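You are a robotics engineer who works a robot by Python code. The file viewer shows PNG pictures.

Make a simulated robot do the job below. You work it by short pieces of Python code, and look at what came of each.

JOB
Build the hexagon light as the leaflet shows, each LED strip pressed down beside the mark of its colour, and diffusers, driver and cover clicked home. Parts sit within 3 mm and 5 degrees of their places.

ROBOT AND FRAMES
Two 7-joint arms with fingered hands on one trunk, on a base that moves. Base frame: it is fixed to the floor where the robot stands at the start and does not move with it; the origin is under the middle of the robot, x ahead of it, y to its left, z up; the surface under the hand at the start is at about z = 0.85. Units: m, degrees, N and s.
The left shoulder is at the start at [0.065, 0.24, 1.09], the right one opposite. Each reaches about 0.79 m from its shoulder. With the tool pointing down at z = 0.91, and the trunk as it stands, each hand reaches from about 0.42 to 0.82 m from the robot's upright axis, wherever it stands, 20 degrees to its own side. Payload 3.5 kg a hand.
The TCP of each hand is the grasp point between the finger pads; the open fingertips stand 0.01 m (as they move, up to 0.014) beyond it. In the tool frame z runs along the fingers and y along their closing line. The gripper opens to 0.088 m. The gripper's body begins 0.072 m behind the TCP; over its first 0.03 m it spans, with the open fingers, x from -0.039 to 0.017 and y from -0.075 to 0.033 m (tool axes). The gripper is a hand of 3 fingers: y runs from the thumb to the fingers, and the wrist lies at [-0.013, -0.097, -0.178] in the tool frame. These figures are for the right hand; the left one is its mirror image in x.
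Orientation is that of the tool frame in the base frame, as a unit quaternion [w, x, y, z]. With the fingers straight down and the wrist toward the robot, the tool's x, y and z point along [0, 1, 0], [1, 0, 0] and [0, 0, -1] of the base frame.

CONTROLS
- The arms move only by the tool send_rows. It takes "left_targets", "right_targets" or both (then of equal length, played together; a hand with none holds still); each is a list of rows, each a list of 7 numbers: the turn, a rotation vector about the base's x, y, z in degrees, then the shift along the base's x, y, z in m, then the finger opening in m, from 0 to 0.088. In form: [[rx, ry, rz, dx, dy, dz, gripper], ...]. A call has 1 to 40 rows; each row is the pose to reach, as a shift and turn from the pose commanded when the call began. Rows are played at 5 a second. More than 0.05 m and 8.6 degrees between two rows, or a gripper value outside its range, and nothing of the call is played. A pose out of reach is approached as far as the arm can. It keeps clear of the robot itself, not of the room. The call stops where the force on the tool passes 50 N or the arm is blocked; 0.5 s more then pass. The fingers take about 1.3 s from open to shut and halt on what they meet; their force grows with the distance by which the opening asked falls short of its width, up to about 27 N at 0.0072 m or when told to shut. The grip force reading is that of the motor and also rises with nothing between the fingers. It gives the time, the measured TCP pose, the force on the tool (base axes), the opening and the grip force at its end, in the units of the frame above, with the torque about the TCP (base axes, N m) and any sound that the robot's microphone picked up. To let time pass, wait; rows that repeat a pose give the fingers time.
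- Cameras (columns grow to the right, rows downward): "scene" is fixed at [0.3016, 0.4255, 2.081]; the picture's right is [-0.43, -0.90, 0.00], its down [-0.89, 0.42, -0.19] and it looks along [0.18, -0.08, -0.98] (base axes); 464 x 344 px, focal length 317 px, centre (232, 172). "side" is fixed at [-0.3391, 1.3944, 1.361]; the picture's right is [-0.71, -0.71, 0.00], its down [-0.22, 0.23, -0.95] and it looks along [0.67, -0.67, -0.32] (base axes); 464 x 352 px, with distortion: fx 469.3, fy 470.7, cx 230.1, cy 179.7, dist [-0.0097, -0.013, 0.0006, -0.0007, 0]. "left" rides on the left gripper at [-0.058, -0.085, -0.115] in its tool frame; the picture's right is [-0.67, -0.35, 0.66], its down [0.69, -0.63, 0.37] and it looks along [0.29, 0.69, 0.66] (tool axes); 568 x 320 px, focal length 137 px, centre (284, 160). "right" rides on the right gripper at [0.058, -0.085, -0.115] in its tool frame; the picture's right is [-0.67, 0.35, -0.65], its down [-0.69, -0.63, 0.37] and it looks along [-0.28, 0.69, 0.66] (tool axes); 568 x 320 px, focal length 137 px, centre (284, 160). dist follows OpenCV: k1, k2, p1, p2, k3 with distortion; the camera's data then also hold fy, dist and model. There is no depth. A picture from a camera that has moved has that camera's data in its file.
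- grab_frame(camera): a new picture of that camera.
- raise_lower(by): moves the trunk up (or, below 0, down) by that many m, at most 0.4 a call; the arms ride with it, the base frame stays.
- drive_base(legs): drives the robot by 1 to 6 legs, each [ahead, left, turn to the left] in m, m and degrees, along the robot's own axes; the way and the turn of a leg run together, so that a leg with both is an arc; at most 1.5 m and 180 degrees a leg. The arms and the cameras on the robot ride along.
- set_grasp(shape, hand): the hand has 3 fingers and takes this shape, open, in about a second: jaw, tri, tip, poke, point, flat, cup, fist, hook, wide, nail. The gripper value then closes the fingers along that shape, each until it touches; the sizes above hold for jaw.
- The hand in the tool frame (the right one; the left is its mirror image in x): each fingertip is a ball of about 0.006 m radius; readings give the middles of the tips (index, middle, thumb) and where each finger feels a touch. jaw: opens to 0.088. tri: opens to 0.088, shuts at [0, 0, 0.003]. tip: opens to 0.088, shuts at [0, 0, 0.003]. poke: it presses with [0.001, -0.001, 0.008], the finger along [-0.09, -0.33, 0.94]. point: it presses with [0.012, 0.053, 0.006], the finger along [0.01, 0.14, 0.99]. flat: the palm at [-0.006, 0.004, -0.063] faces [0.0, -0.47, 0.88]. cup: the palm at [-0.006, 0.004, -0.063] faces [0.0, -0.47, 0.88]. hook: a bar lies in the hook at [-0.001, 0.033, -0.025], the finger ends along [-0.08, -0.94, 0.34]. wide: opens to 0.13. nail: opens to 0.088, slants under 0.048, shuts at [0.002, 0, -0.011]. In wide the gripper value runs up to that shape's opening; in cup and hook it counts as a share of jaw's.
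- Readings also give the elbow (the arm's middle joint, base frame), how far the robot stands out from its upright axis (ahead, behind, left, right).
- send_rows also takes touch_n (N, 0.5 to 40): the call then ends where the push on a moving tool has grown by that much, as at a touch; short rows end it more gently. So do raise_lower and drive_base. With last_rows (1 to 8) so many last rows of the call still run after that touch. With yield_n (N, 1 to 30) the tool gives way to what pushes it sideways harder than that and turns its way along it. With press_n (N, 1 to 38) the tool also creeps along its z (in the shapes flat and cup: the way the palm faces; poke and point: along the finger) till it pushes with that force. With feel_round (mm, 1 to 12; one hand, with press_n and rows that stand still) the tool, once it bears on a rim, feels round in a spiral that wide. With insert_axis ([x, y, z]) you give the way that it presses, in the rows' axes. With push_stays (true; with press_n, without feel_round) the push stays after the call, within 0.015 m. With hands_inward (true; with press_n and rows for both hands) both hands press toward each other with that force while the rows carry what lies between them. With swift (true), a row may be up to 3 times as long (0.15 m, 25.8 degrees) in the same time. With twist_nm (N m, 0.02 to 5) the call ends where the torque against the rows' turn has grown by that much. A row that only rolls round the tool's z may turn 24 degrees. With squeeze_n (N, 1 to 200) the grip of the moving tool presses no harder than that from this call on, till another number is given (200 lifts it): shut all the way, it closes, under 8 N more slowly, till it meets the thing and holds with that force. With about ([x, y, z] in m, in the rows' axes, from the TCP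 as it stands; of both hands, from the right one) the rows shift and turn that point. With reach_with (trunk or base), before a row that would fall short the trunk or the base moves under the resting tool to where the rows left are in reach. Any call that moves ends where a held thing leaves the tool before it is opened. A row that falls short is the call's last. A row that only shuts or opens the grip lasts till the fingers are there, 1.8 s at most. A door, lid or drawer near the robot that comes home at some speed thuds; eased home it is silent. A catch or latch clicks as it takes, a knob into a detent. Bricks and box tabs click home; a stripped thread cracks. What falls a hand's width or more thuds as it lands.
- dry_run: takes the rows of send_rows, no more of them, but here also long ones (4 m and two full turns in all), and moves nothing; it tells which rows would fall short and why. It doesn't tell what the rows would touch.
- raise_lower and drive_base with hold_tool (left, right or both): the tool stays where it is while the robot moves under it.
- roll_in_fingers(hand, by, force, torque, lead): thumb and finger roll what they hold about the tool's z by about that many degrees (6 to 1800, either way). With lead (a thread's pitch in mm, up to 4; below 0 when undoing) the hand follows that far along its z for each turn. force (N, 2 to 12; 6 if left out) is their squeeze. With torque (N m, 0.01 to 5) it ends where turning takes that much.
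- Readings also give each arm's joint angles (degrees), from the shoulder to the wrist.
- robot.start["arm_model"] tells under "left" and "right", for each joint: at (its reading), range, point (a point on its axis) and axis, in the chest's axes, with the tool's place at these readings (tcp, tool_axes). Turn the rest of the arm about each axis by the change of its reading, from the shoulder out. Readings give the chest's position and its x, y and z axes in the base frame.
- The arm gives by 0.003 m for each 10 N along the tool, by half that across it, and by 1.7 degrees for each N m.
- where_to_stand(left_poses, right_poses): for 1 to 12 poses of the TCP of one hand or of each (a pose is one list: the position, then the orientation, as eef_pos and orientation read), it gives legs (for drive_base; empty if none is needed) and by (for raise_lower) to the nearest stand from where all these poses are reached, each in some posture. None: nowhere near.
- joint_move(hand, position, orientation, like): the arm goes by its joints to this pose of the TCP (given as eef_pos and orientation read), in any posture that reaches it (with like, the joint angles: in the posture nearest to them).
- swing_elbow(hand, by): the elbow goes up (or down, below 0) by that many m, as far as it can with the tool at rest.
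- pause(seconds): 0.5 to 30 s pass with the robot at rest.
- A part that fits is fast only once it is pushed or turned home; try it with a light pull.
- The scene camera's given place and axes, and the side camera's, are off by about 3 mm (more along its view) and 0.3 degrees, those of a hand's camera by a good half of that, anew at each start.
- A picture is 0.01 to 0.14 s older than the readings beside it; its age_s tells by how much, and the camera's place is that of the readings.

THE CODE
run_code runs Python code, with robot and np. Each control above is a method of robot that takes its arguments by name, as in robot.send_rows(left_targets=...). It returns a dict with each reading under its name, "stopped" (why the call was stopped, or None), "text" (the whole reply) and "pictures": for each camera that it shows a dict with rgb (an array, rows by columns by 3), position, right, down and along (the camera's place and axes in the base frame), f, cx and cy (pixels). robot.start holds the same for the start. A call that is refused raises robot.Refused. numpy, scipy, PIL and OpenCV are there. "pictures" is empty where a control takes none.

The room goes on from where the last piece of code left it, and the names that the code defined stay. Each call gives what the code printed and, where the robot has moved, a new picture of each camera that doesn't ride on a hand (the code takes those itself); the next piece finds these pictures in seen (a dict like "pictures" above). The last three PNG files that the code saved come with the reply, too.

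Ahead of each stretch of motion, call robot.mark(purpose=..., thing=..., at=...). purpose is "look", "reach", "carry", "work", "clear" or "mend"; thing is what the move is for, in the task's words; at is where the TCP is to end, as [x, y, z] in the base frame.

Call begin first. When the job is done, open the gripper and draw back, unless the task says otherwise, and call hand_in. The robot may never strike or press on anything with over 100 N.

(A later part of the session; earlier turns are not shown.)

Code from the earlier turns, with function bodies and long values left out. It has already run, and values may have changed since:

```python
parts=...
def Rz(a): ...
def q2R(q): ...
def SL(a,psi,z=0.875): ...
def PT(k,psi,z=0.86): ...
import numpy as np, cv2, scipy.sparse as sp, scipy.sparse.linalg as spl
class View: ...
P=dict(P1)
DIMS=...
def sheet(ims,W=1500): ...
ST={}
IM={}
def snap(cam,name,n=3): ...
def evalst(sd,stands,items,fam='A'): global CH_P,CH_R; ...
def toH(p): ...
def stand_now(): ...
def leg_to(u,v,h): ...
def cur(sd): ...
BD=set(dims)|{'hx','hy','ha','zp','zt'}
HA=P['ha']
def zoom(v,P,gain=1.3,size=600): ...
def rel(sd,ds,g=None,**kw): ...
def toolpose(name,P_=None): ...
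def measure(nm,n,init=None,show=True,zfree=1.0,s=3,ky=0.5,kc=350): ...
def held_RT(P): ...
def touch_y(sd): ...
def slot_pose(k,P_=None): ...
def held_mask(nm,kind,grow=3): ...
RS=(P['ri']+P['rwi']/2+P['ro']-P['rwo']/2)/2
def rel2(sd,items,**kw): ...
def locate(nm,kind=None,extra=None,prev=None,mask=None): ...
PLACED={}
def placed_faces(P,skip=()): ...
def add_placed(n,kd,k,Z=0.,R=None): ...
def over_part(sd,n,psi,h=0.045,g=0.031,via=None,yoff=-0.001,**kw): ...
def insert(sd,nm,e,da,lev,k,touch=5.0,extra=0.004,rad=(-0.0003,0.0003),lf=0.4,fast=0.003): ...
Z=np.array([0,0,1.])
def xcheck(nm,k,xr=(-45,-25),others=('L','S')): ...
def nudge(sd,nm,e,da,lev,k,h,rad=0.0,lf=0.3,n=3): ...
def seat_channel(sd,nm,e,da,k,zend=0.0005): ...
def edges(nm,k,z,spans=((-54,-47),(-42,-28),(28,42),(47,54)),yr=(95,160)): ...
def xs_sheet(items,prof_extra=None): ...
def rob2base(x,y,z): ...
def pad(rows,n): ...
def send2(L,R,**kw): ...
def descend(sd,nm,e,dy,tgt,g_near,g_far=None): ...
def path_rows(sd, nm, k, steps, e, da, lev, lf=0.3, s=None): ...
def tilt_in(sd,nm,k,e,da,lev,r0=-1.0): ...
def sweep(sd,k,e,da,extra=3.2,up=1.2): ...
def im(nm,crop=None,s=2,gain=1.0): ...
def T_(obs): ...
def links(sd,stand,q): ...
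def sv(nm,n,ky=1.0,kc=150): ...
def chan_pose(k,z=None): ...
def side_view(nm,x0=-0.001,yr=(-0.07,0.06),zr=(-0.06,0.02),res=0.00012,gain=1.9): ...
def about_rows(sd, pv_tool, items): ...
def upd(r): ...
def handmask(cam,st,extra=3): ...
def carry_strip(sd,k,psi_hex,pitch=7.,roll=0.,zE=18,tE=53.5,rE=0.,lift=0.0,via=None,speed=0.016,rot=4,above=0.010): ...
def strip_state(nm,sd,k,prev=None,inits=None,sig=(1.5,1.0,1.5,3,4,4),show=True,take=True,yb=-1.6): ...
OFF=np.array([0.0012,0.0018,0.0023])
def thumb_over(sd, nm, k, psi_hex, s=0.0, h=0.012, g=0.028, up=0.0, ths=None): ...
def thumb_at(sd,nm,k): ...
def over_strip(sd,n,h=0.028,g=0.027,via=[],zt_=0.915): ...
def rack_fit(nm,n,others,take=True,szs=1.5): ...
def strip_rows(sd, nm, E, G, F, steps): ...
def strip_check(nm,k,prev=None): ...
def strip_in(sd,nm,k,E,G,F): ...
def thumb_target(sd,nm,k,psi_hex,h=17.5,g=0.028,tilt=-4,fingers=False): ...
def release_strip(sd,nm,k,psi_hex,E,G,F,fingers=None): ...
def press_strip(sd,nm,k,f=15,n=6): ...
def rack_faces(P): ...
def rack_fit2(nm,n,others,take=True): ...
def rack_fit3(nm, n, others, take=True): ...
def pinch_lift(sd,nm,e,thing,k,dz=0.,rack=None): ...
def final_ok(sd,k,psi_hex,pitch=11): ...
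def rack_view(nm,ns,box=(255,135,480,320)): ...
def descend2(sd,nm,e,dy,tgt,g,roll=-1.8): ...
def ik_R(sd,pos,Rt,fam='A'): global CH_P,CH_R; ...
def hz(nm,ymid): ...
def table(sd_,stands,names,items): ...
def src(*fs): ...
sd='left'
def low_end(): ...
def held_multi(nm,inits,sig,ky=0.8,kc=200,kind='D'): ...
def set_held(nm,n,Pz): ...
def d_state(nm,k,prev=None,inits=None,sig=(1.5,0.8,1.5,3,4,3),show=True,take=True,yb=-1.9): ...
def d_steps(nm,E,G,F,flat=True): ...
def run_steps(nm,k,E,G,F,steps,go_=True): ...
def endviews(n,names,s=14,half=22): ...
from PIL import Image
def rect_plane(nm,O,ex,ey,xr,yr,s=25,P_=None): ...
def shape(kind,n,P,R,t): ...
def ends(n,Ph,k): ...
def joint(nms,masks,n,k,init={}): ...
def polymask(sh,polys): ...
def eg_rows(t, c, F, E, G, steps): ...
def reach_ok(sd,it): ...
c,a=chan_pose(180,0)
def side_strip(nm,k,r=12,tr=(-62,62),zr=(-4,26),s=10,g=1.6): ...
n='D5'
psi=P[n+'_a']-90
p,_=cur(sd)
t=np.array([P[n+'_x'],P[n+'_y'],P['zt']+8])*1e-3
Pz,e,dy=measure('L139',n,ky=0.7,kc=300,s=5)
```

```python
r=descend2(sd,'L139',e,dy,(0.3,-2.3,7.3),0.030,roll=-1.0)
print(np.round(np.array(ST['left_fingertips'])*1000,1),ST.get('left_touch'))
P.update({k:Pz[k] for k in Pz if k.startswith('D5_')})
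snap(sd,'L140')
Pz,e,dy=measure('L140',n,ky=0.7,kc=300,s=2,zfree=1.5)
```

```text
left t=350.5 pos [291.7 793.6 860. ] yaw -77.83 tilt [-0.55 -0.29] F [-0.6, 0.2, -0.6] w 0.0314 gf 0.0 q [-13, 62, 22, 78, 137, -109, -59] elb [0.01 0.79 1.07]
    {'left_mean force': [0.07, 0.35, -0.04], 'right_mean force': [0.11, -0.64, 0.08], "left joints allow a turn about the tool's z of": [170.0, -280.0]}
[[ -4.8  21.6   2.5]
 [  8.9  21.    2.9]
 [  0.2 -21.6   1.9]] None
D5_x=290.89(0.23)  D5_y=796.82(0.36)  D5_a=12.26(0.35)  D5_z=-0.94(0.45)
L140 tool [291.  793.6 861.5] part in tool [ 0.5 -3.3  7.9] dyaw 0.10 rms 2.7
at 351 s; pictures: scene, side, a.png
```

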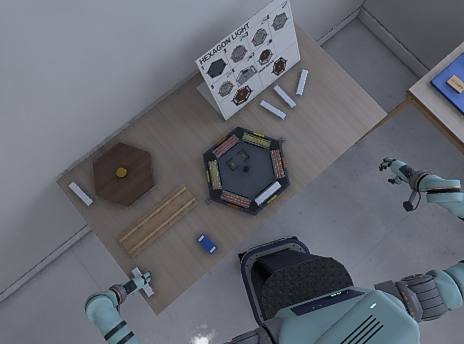

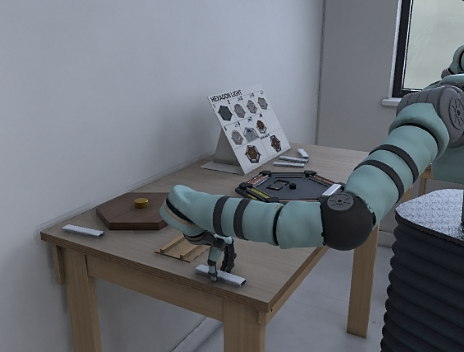

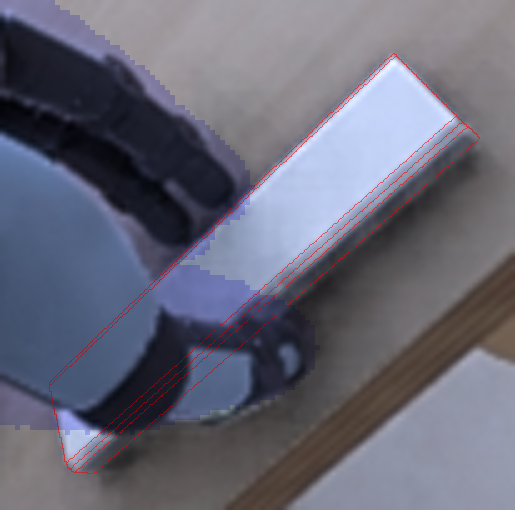

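```python
def grip_info(): print('tips',np.round(np.array(ST[sd+'_fingertips'])*1000,1).tolist(),'touch',ST.get(sd+'_touch'))
r=rel(sd,[Z*0]*2,g=0.0,squeeze_n=5); grip_info()
snap(sd,'L141')
Pz,e,dy=measure('L141',n,init=Pz,ky=0.7,kc=300,s=2,zfree=1.5); set_held('L141',n,Pz); print(touch_y(sd))
```

```text
left t=352.0 pos [291.6 792.1 861.3] yaw -77.83 tilt [-0.55 -0.29] F [-0.2, 0.3, 0.5] w 0.0187 gf 5.2 q [-13, 62, 22, 79, 137, -109, -59] elb [0.01 0.79 1.07]
    {'left_mean force': [-0.03, -0.19, 0.09], 'left_touch': [[-0.0046, 0.0111, 0.0041], [0.0097, 0.0105, 0.0028], [0.0003, -0.012, 0.0034]], 'right_mean force': [-0.09, -0.11, 0.17], "left joints allow a turn about the tool's z of": [170.0, -280.0]}
tips [[-5.4, 15.1, 4.0], [9.1, 15.5, 3.9], [-0.2, -17.6, 2.6]] touch [[-0.0046, 0.0111, 0.0041], [0.0097, 0.0105, 0.0028], [0.0003, -0.012, 0.0034]]
D5_x=291.13(0.22)  D5_y=795.77(0.35)  D5_a=12.08(0.34)  D5_z=-1.24(0.42)
L141 tool [291.1 793.4 861.6] part in tool [ 0.5 -2.4  8.3] dyaw 0.08 rms 2.5
{'x': np.float64(0.5), 'y': np.float64(-2.43), 'z': np.float64(8.33), 'a': np.float64(0.08), 'r': np.float64(0.67), 'p': np.float64(0.21)}
-1.15
at 352 s; pictures: scene, side, a.png
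```

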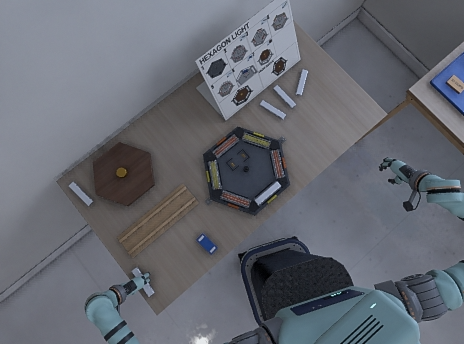

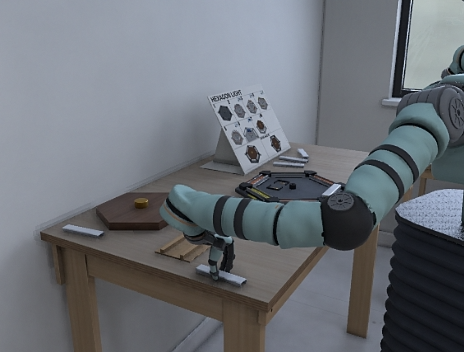

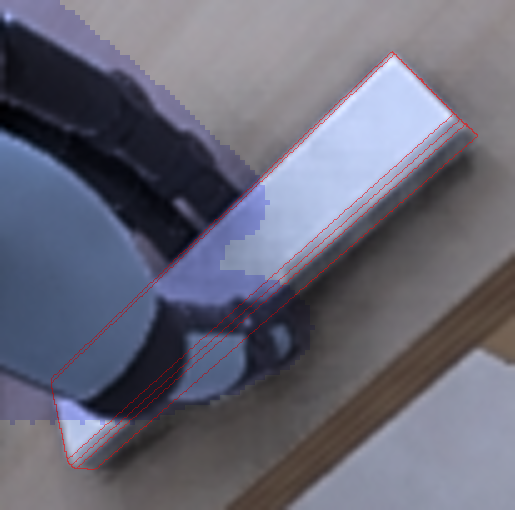

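```python
k=120; c,a=chan_pose(k,0)
robot.mark(purpose='carry',thing='diffuser',at=[float(x) for x in c+Z*0.013])
r=carry_strip(sd,k,-60,pitch=4,roll=6.5,zE=18,tE=55,rE=1.5,lift=0.058,speed=0.035,rot=4,above=0.018)
grip_info()
E,G,F=d_state('L142',k,prev=None,inits=[(P['h_x'],touch_y(sd)-1.6,P['h_z'],P['h_a'],P['h_r'],P['h_p'])],sig=(1,0.7,1,2,1,2))
im('L142',None,2).save('b.png')
```

```text
high end above low end by 8.0 mm
left t=356.5 pos [422.4 356.1 894.6] yaw -44.76 tilt [7.45 1.49] F [0.3, -0.1, -0.1] w 0.0188 gf 5.0 q [37, 40, -34, 113, 71, -97, 45] elb [0.22 0.65 1.01]
    {'left_touch': [[-0.005, 0.0113, 0.0035], [0.0087, 0.01, 0.0033], [0.0, -0.0136, 0.0028]], "left joints allow a turn about the tool's z of": [270.0, -100.0]}
tips [[-5.4, 15.1, 4.0], [9.4, 14.9, 3.6], [-0.2, -17.6, 2.6]] touch [[-0.005, 0.0113, 0.0035], [0.0087, 0.01, 0.0033], [0.0, -0.0136, 0.0028]]
L142 h_x=0.85 h_y=-3.16 h_z=8.31 h_a=-0.06 h_r=0.41 h_p=-0.19 rms 3.7
L142 cam err [ 0.46  0.62 -1.27 -0.07 -0.04 -0.11] rms 3.2 tool [421.2 356.4 896.1]
low end (r,t,z) [ 3.2 53.5 18.5]  high end [  2.8 -60.4  27.1] outer leg higher by 2.2  tool [-1.  -2.  30.6] thumb side r sign 1
at 357 s; pictures: scene, side, a.png, b.png
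```

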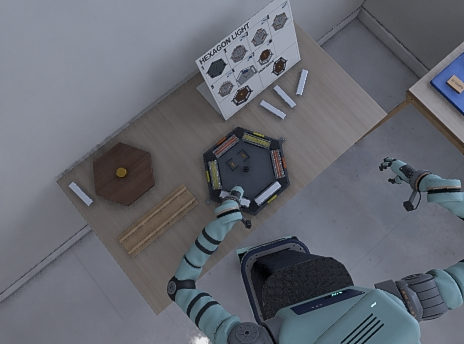

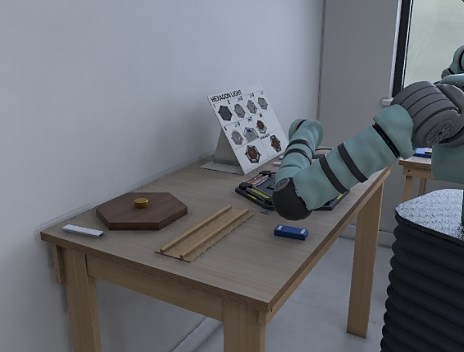

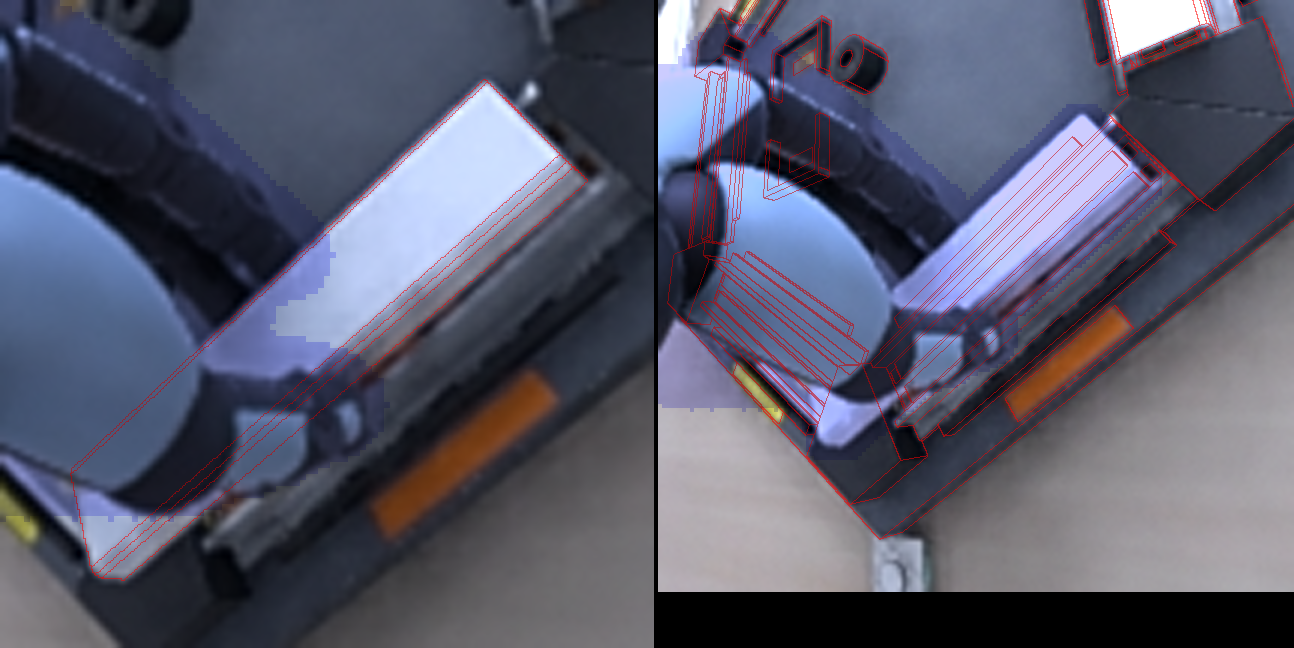

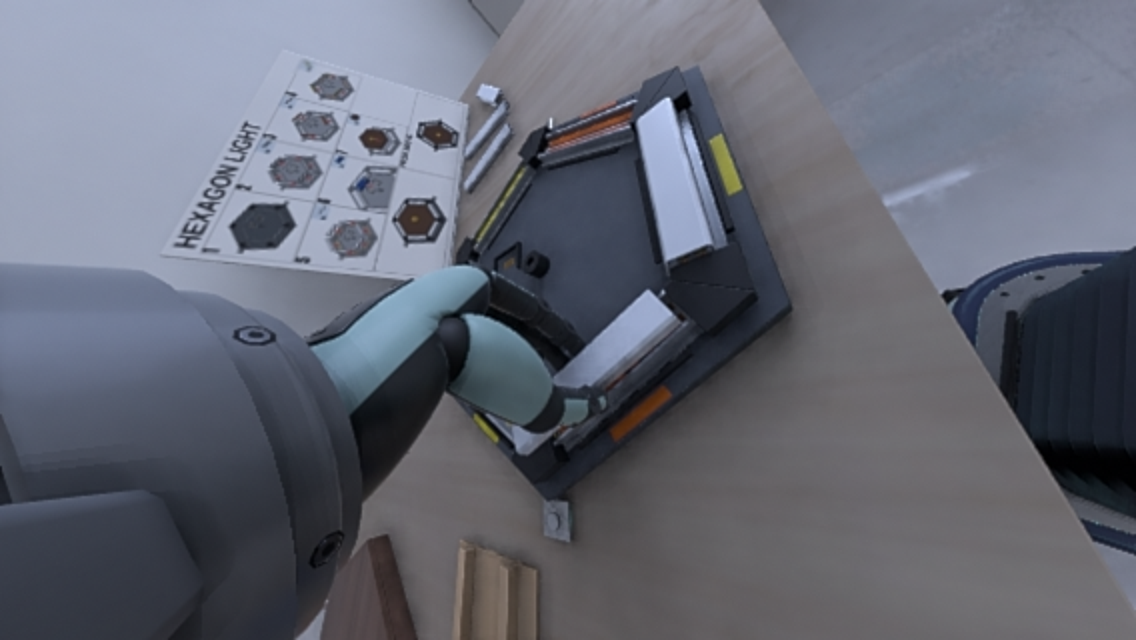

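```python
hm=held_mask('L142','D')
Ph,vs=joint(['L142'],[hm],'d180',180)
Ph2,vs2=joint(['L142','L138','L137'],[hm,None,None],'d180',180)
c1,a1=chan_pose(180,0); er=Rz(a1)[:,0]; et=Rz(a1)[:,1]
A=rect_plane('L142',c1-et*0.0571,er,Z,(-24,24),(0,28),18); A=np.clip(A*1.6,0,255).astype(np.uint8).copy()
for z in (12.9,17,19.4): cv2.line(A,(0,int((28-z)*18)),(60,int((28-z)*18)),(255,0,0),1); cv2.line(A,(800,int((28-z)*18)),(864,int((28-z)*18)),(255,0,0),1)
for x in (-12,0,12): cv2.line(A,((x+24)*18,0),((x+24)*18,60),(255,0,0),1); cv2.line(A,((x+24)*18,400),((x+24)*18,504),(255,0,0),1)
Image.fromarray(A).save('b.png')
sheet([zoom(vs2[0],Ph2,1.3,800),im('L142',vs2[0].box,7,1.4)]).save('a.png')
```

```text
d180_x=0.83(0.34)  d180_y=-1.17(1.13)  d180_z=1.35(1.18)  d180_a=-0.19(0.21)  d180_r=0.51(1.46)  d180_p=0.58(0.51)
  end (r,t,z) [ 1.7 55.9  8.6]
  end (r,t,z) [  1.3 -58.3   9.7]
  outer leg higher by -0.2
[2.4]
d180_x=0.33(0.19)  d180_y=0.31(0.09)  d180_z=-0.11(0.15)  d180_a=-0.35(0.14)  d180_r=0.62(1.12)  d180_p=-0.04(0.16)
  end (r,t,z) [ 1.4 57.4  7.7]
  end (r,t,z) [  0.7 -56.8   7.7]
  outer leg higher by -0.2
[2.4, 2.2, 2.1]
at 357 s; pictures: b.png, a.png
```

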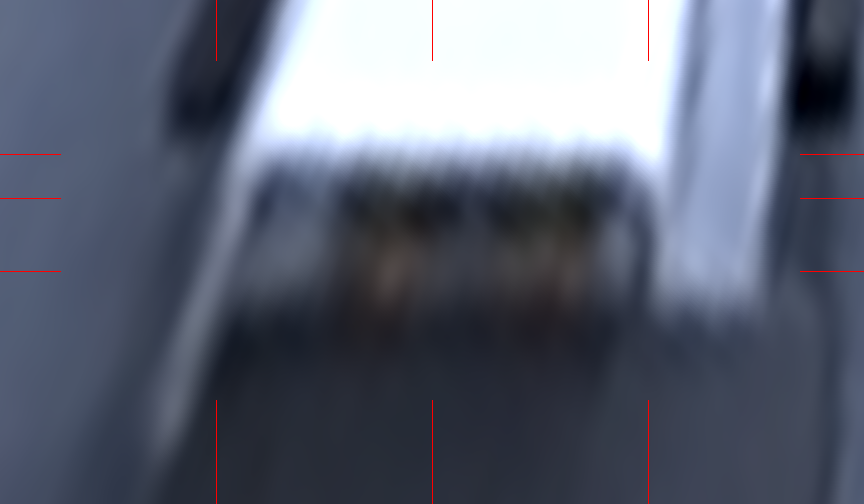

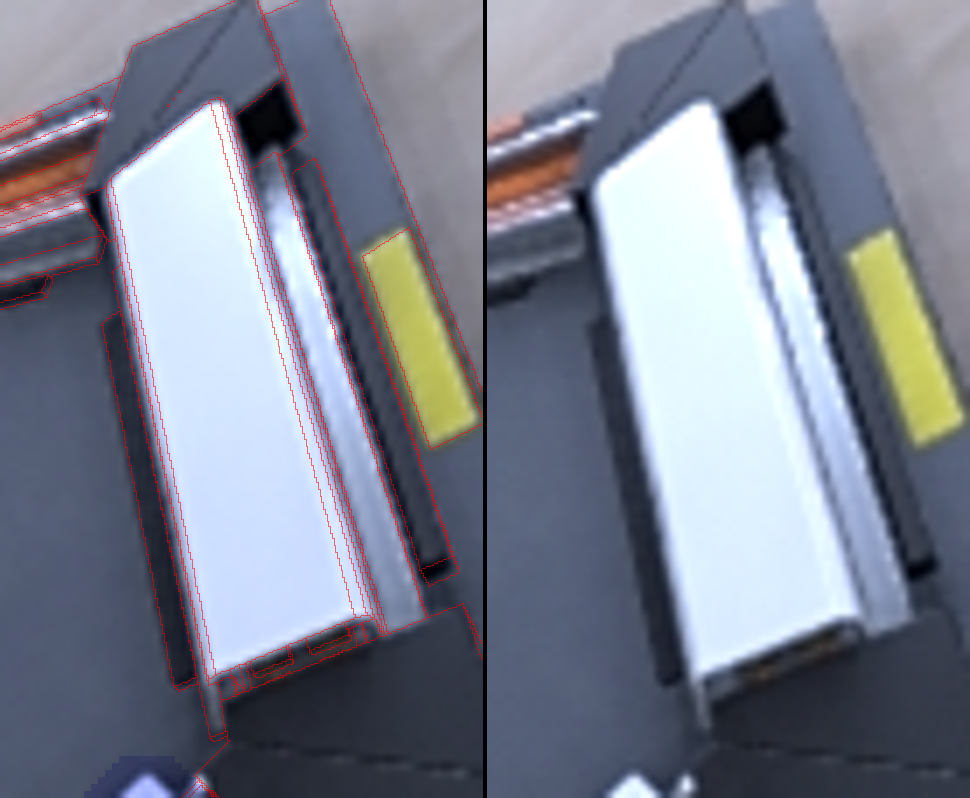

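```python
P.update({k_:Ph2[k_] for k_ in Ph2 if k_.startswith('d180_')})
def d_insert(nm,k,E,G,F):
    c,a=chan_pose(k,0); t,R=toolpose(nm); Rh,th=held_RT(P); w=F@R@Rh[:,1]; w=w*np.sign(w[0]); ro=np.degrees(np.arcsin(w[2])); s=np.sign(ro)
    o=1.3*s; print('roll',round(ro,1))
    steps=[(0.3*E[0]+0.7*o,0.3*E[1]+0.7*55.5,min(16.5,E[2]-1),0.3*G[0]+0.7*o,min(24.5,G[2]-1),0,0),(o,55.5,12,o,20,0,0),(o,56.2,9.6,o,17.5,0,0),(o,58,9.0,o,15.5,0,0),(o,58,8.6,o,12,0,0),(o*0.8,57.7,8.0,o*0.8,8.8,0,0),(0.2*s,57.4,7.3,0.2*s,7.3,-ro*0.3,0),(-0.3*s,57.3,6.8,-0.3*s,6.8,-ro*0.75,0)]
    if np.hypot(E[0]-o,E[1]-55.5)>4: steps=[(0.6*E[0]+0.4*o,0.6*E[1]+0.4*55.5,max(E[2]-0.7,17),0.6*G[0]+0.4*o,max(G[2]-0.7,25),0,0)]+steps
    it=eg_rows(t,c,F,E,G,steps); assert reach_ok(sd,it)
    robot.mark(purpose='work',thing='diffuser',at=[float(x) for x in c+Z*0.013])
    return rel2(sd,it)
r=d_insert('L142',k,E,G,F); grip_info(); print(r.get('heard'))
E,G,F=d_state('L143',k,prev='L142',inits=[(P['h_x'],touch_y(sd)-1.6,P['h_z'],P['h_a'],P['h_r'],P['h_p'])],sig=(1.5,0.8,1.5,3,2,3))
im('L143',(240,125,380,245),7,1.4).save('b.png')
```

```text
roll 6.7
left t=358.4 pos [422.3 351.2 880.8] yaw -44.98 tilt [0.75 1.18] F [-0.1, -0.4, 2.4] w 0.0197 gf 5.2 q [32, 39, -31, 112, 68, -86, 38] elb [0.2  0.65 0.99]
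    {'left_touch': [[-0.0048, 0.0097, 0.0036], [0.0087, 0.011, 0.004], [-0.0001, -0.0144, 0.0032]], "left joints allow a turn about the tool's z of": [270.0, -100.0]}
tips [[-5.8, 14.3, 3.3], [9.4, 14.9, 3.6], [-0.2, -17.6, 2.6]] touch [[-0.0048, 0.0097, 0.0036], [0.0087, 0.011, 0.004], [-0.0001, -0.0144, 0.0032]]
None
L143 h_x=0.84 h_y=-2.94 h_z=7.83 h_a=-0.53 h_r=-0.84 h_p=0.11 rms 2.5
L143 cam err [-0.65 -0.38 -0.12 -0.3   0.16  0.13] rms 3.1 tool [420.4 352.3 881.7]
low end (r,t,z) [ 0.5 57.8  8.8]  high end [ -0.8 -56.4   8.2] outer leg higher by 0.3  tool [-3.3  1.5 16.2] thumb side r sign 1
at 358 s; pictures: scene, side, a.png, b.png
```

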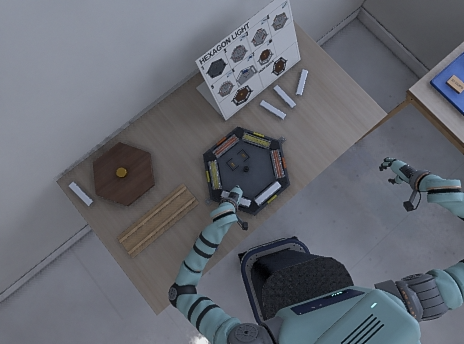

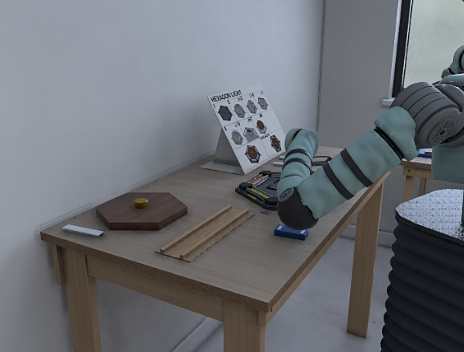

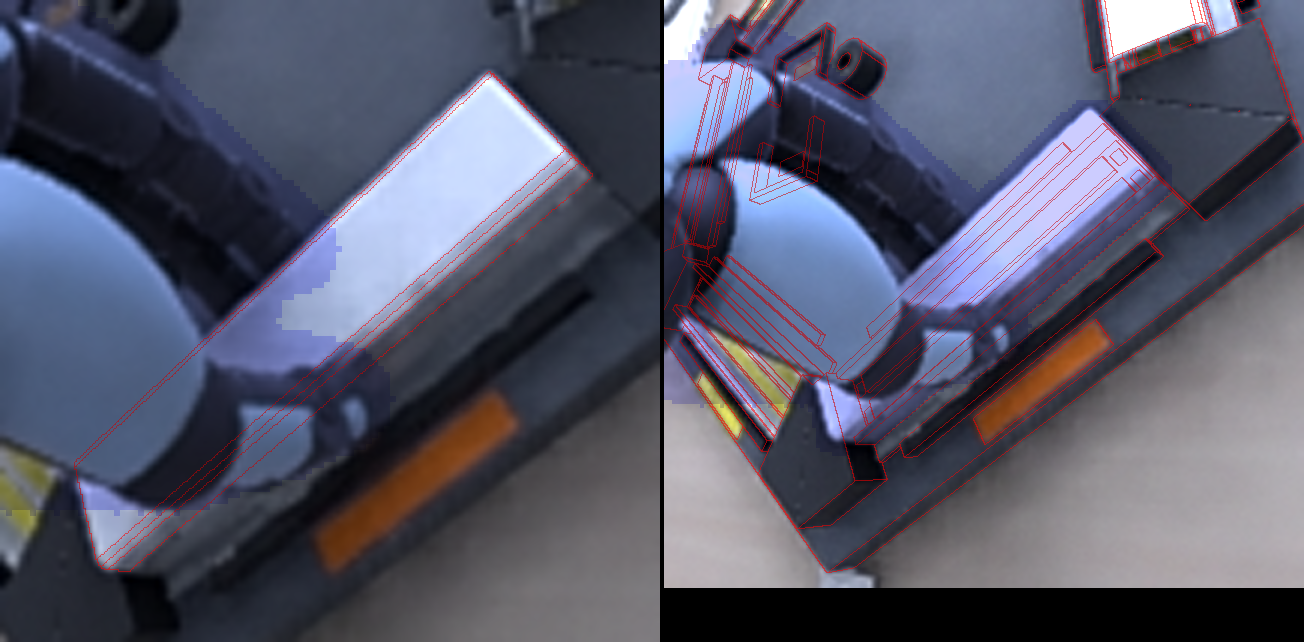

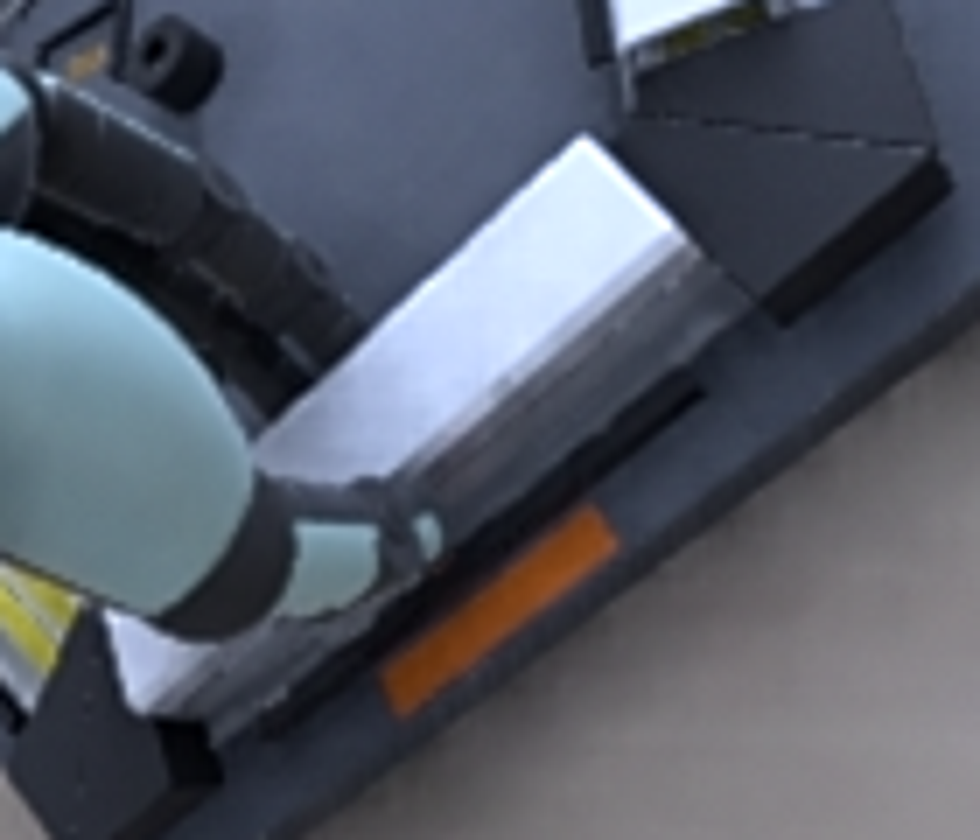

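```python
r=rel(sd,[-Z*0.0008,-Z*0.0015,-Z*0.0015]); grip_info(); print(r.get('heard'))
```

```text
left t=359.4 pos [421.9 350.6 877.9] yaw -44.98 tilt [0.75 1.18] F [0.8, 0.3, 4.0] w 0.0197 gf 5.2 q [32, 39, -31, 112, 67, -86, 38] elb [0.2  0.65 0.99]
    {'left_touch': [[-0.0044, 0.01, 0.0035], [0.0091, 0.0099, 0.0033], [0.0, -0.014, 0.0029]], "left joints allow a turn about the tool's z of": [270.0, -100.0], 'heard': 'snap'}
tips [[-5.8, 14.3, 3.3], [9.4, 14.9, 3.6], [-0.2, -17.6, 2.6]] touch [[-0.0044, 0.01, 0.0035], [0.0091, 0.0099, 0.0033], [0.0, -0.014, 0.0029]]
snap
at 359 s; pictures: scene, side
```

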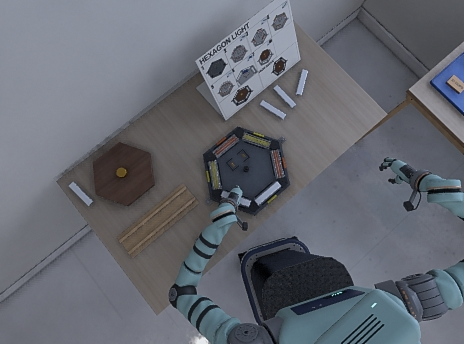

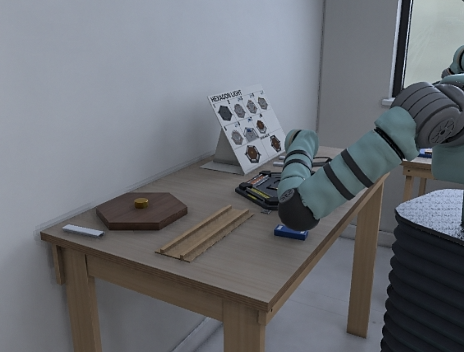

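```python
add_placed('d120','D',120,Z=7.7)
print(stand_now()); 
for n_ in ['D1','D2','D3','D6','DR','CV']: print(n_,parts.get(n_),np.round(toH(np.array([P[n_+'_x'],P[n_+'_y']])*1e-3),3),P[n_+'_a']-HA)
items=[PT('D1',-75),PT('D2',-90),PT('D3',34),PT('D3',-146),SL(0,0),SL(240,-120),SL(300,-60),SL(240,60),SL(60,-120),SL(60,60)]
stands=[(u,v,h,0.096) for u in (-0.55,-0.5,-0.45) for v in (-0.3,-0.25,-0.2,-0.15,-0.1,-0.05) for h in (-70,-60,-50,-40,-30,-20)]
mg,Q,sw=evalst('left',stands,items)
sc=np.minimum.reduce([mg[:,0],mg[:,1],np.maximum(mg[:,2],mg[:,3]),mg[:,4],np.maximum(mg[:,5],mg[:,7]),mg[:,6]])
for i in np.argsort(-sc)[:14]: print(stands[i],np.round(mg[i]).astype(int))
```

```text
(np.float64(-0.5414529668290216), np.float64(0.1602210025943137), np.float64(-23.320103637582505), 0.09600000000000003)
D1 (0.12, -0.248, 15.4) [ 0.119 -0.248] 15.583554864874072
D2 (0.133, -0.323, 0.4) [ 0.131 -0.323] 0.4375550310210592
D3 (0.133, -0.42, -56.3) [ 0.13  -0.421] -56.60575202546864
D6 (0.34, 0.553, 7.2) [0.342 0.552] 6.879896362417496
DR (-0.1215, 0.2985, 6) [-0.121  0.3  ] 5.679896362417496
CV (0.292, 0.3765, 90) [0.293 0.376] 89.6798963624175
(-0.55, -0.2, -50, 0.096) [ 69  52  35 -52  49  37  51  13  18  38]
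(-0.55, -0.25, -40, 0.096) [ 63  45  35 -77  58  33  60  17  18  47]
(-0.5, -0.3, -30, 0.096) [ 69  55  33 -39  61  32  59   9  17  50]
(-0.5, -0.25, -30, 0.096) [ 68  51  31 -80  59  37  56  14  18  40]
(-0.55, -0.15, -60, 0.096) [ 68  56  31 -50  42  36  44  12  19  34]
(-0.5, -0.2, -40, 0.096) [ 72  58  31 -44  48  37  46  10  19  32]
(-0.45, -0.3, -20, 0.096) [ 68  58  30 -37  55  35  51   7  16  45]
(-0.55, -0.1, -70, 0.096) [ 60  58  30 -49  37  36  39  12  19  31]
(-0.55, -0.3, -30, 0.096) [ 54  34  30 -86  70  30  67  10 -27  55]
(-0.55, -0.3, -40, 0.096) [ 64  49  38 -56  55  29  56   9 -23  51]
(-0.55, -0.2, -60, 0.096) [ 61  60  28 -29  39  30  41   8  17  36]
(-0.5, -0.3, -50, 0.096) [58 60 18 34 39 28 39 -2 13 36]
(-0.45, -0.2, -30, 0.096) [ 74  61  28 -43  39  29  37  11  20  21]
(-0.5, -0.2, -60, 0.096) [55 66 12 28 35 27 36 -4 15 33]
at 359 s; pictures: none, as the robot has not moved
```

```python
p,R=cur(sd)
robot.mark(purpose='clear',thing='diffuser',at=[float(p[0]),float(p[1]),0.96])
r=rel(sd,[Z*0.002,Z*0.007,Z*0.022,Z*0.05,Z*0.075,Z*0.085],g=[0.030,0.032,0.034,0.034,0.034,0.034])
snap(sd,'L144'); v=locate('L144',extra=placed_faces,prev='L143')
Ph,vs=joint(['L144'],[None],'d120',120); im('L144',(230,60,430,260),5,1.3).save('a.png')
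print(ST['right_eef_pos'],ST['right_elbow'],leg_to(-0.55,-0.18,-52))
```

```text
left t=360.9 pos [419.4 351.8 963.8] yaw -45.23 tilt [0.75 1.18] F [0.6, 0.0, 0.1] w 0.0322 gf 0.1 q [40, 44, -28, 118, 81, -98, 49] elb [0.23 0.66 1.03]
    {"left joints allow a turn about the tool's z of": [120.0, -60.0]}
L144 cam err [ 1.92  1.26  0.54  0.14 -0.08 -0.03] rms 3.3 tool [418.7 352.5 963.1]
d120_x=-2.56(0.71)  d120_y=0.32(0.28)  d120_z=2.02(1.18)  d120_a=0.27(0.61)  d120_r=2.79(3.17)  d120_p=-1.33(1.30)
  end (r,t,z) [-2.8 57.4 11. ]
  end (r,t,z) [ -2.3 -56.8   8.4]
  outer leg higher by -0.9
[1.8]
[0.2661, -0.108, 1.0802] [-0.0739, -0.2617, 1.1929] [0.20321527220203375, -0.2774453436499008, -28.6798963624175]
at 361 s; pictures: scene, side, a.png
```

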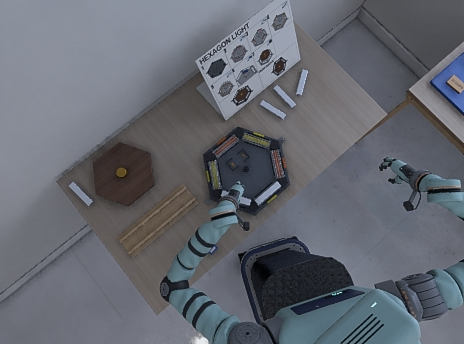

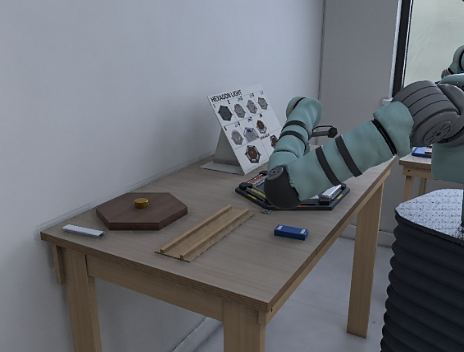

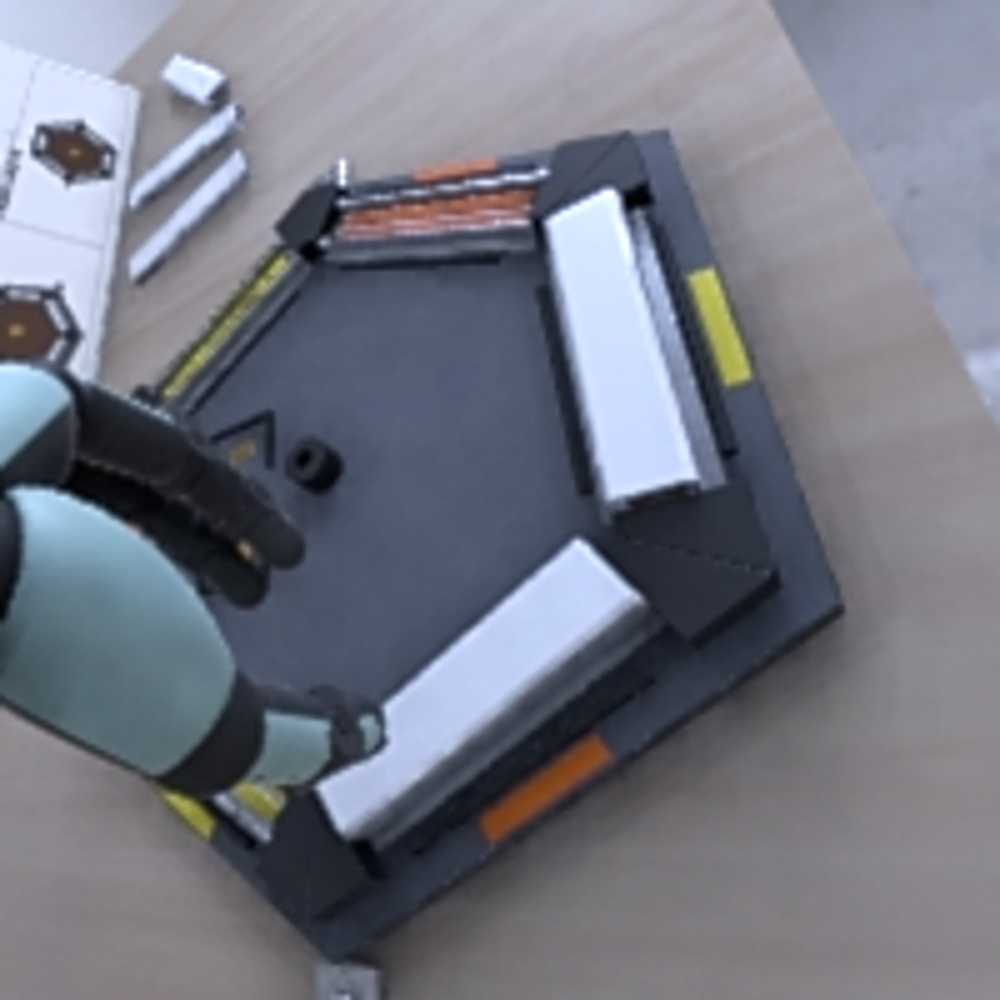

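```python
Pn=dict(P)
sheet([zoom(vs[0],Pn,1.3,700),zoom(vs[0],Ph,1.3,700)]).save('a.png')
def top_view(nm,k,z=19,s=9,g=1.3):
    c,a=chan_pose(k,0); c=slot_pose(k)[0]; er=Rz(a)[:,0]; et=Rz(a)[:,1]
    A=np.clip(rect_plane(nm,c+Z*z*1e-3,et,-er,(-70,70),(-24,24),s)*g,0,255).astype(np.uint8).copy()
    for r_ in (-12,0,12):
        y=int((24+r_)*s); cv2.line(A,(0,y),(130,y),(255,0,0),1); cv2.line(A,(A.shape[1]-130,y),(A.shape[1],y),(255,0,0),1)
    for t_ in (-57.1,57.1): x=int((70+t_)*s); cv2.line(A,(x,0),(x,80),(255,0,0),1); cv2.line(A,(x,A.shape[0]-80),(x,A.shape[0]),(255,0,0),1)
    return A
Image.fromarray(np.vstack([top_view('L144',120),top_view('L144',180),top_view('L143',120)])).save('b.png')
```

```text
at 361 s; pictures: a.png, b.png
```

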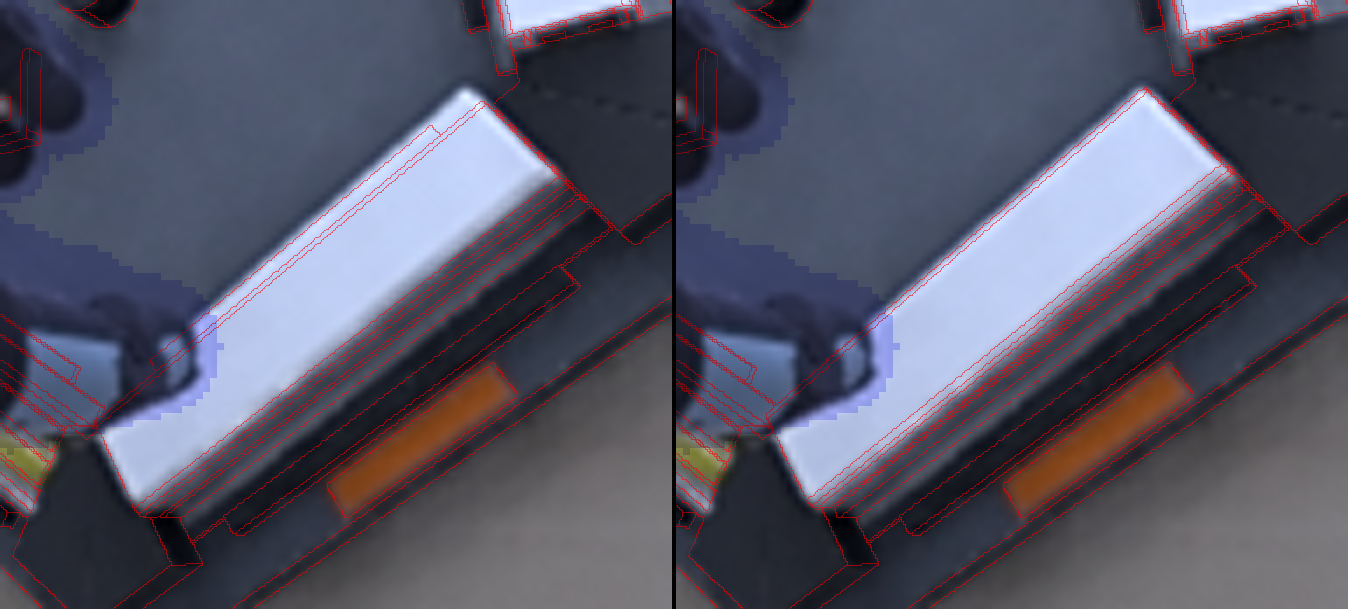

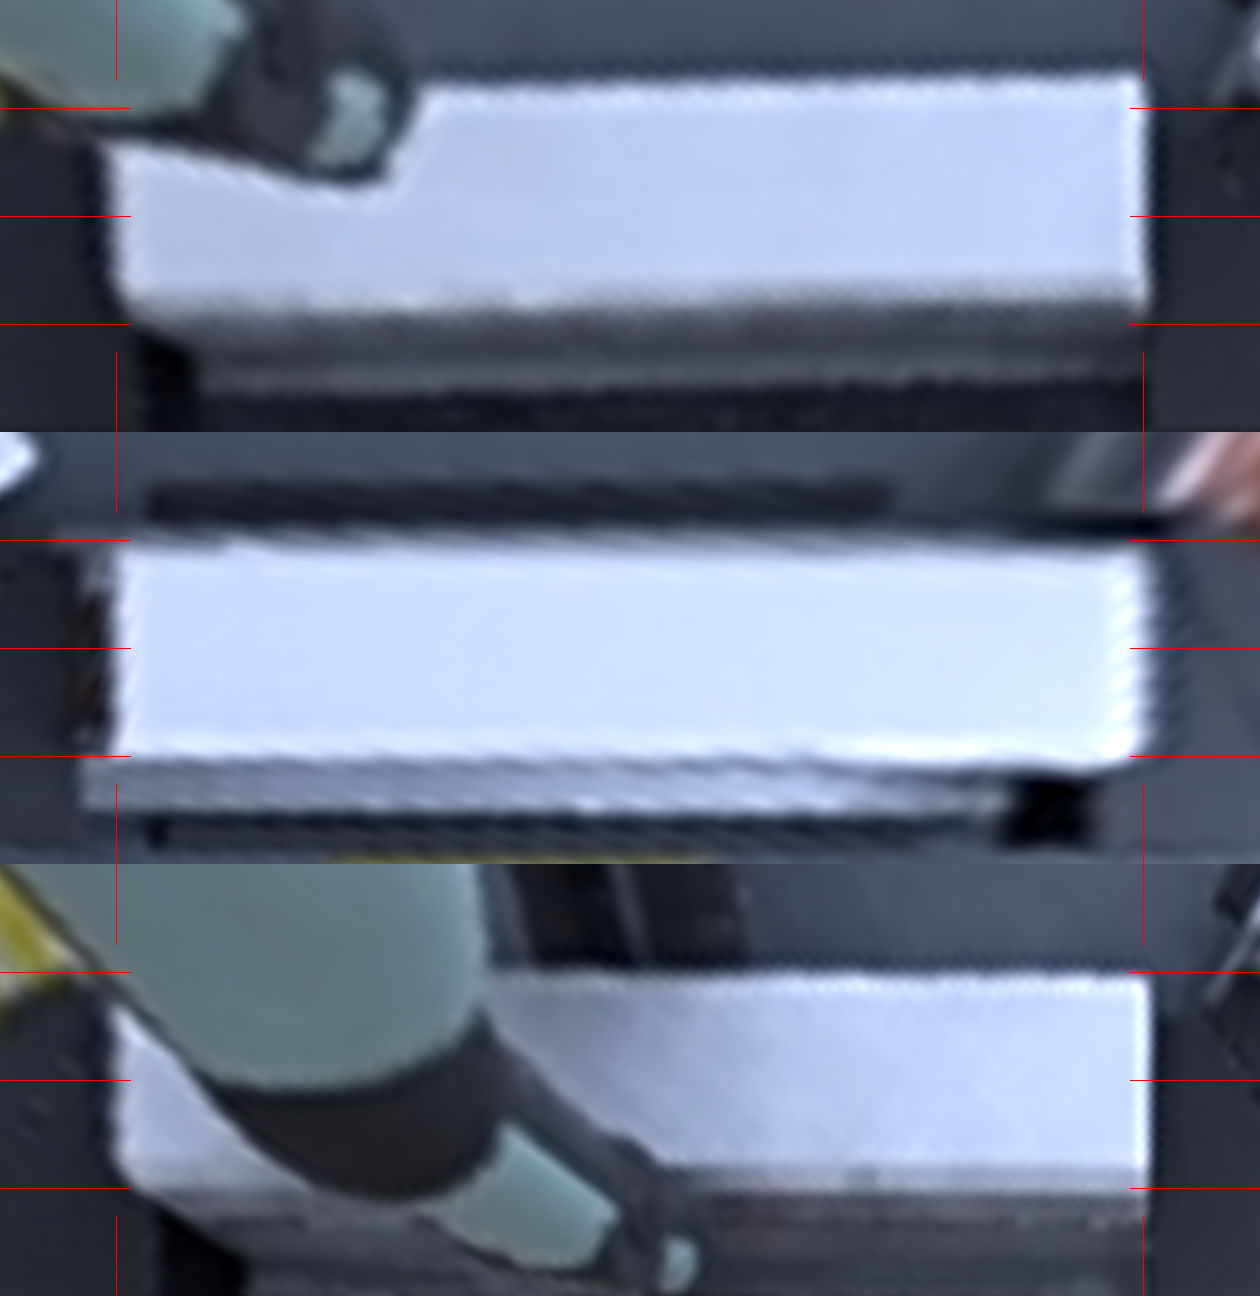

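```python
print({k_:round(P[k_],2) for k_ in BD}); print(P['cf'],P['cwo'],P['ch'])
_shape3=shape
def shape(kind,n,P,R,t):
    if kind=='A': return _shape3('C',n,P,R,t)+[f for f in _shape3('D',n+'.d',P,R,t+R[:,2]*0.0077)]
    return _shape3(kind,n,P,R,t)
DIMS['A']=()
def to_assembly(k):
    for pre in 'csd': PLACED.pop(pre+str(k),None)
    add_placed('a%d'%k,'A',k,Z=0)
to_assembly(120); to_assembly(180)
snap(sd,'L145',8); v=locate('L145',extra=placed_faces,prev='L144')
res=[]
for init in ({'x':-3.3},{'x':-4,'z':2.5,'r':8},{'x':-0.5,'z':2.7,'r':-9},{'x':-2,'z':5}):
    Ph,vs=joint(['L145'],[None],'a120',120,init=init); res.append((Ph,vs))
sheet([zoom(res[0][1][0],res[0][0],1.6,700),im('L145',res[0][1][0].box,8,2.2)]).save('a.png')
snap('scene','S34',8); snap('side','D34',8)
sheet([im('S34',(200,160,270,220),10,1.5),im('D34',(250,160,350,220),7,1.8)]).save('b.png')
```

```text
{'ri': 104.1, 'ml': np.float64(22.24), 'dl': np.float64(40.15), 'zp': np.float64(865.43), 'bh': np.float64(12.93), 'br1': np.float64(146.42), 'dh': np.float64(6.13), 'hy': np.float64(267.87), 'rl': np.float64(45.13), 'rho': 5.0, 'mr': np.float64(152.05), 'dw': np.float64(18.36), 'rwi': 4.25, 'br0': np.float64(112.37), 'hx': np.float64(506.98), 'ha': np.float64(15.02), 'chh': np.float64(14.57), 'rhi': 2.0, 'cr': np.float64(11.18), 'zt': 854.5, 'mw': np.float64(3.74), 'ap': np.float64(156.9), 'bt': np.float64(57.81), 'ro': 144.55, 'du': np.float64(49.58), 'rwo': 4.2, 'dg': np.float64(12.4)}
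17.4 12.05 9.3
L145 cam err [ 2.15  1.51  0.58  0.18 -0.1  -0.04] rms 3.3 tool [418.6 352.6 962.9]
a120_x=-2.95(0.59)  a120_y=0.31(0.28)  a120_z=1.11(0.89)  a120_a=0.62(0.47)  a120_r=1.20(2.54)  a120_p=-0.72(1.03)
  end (r,t,z) [-3.6 57.4  1.8]
  end (r,t,z) [ -2.3 -56.8   0.4]
  outer leg higher by -0.4
[1.7]
a120_x=-4.04(0.50)  a120_y=0.66(0.33)  a120_z=2.85(0.95)  a120_a=0.34(0.43)  a120_r=9.18(1.40)  a120_p=-1.64(0.90)
  end (r,t,z) [-4.4 57.7  4.5]
  end (r,t,z) [ -3.7 -56.4   1.2]
  outer leg higher by -3.0
[1.8]
a120_x=-2.26(0.61)  a120_y=0.43(0.30)  a120_z=1.30(0.95)  a120_a=0.45(0.45)  a120_r=-2.29(2.81)  a120_p=-1.12(0.98)
  end (r,t,z) [-2.7 57.5  2.4]
  end (r,t,z) [ -1.8 -56.7   0.2]
  outer leg higher by 0.8
[1.7]
a120_x=-3.90(0.65)  a120_y=0.87(0.38)  a120_z=3.22(1.13)  a120_a=0.09(0.47)  a120_r=3.01(2.40)  a120_p=-2.30(0.95)
  end (r,t,z) [-4.  57.9  5.5]
  end (r,t,z) [ -3.8 -56.2   0.9]
  outer leg higher by -1.0
[1.7]
at 361 s; pictures: a.png, b.png
```

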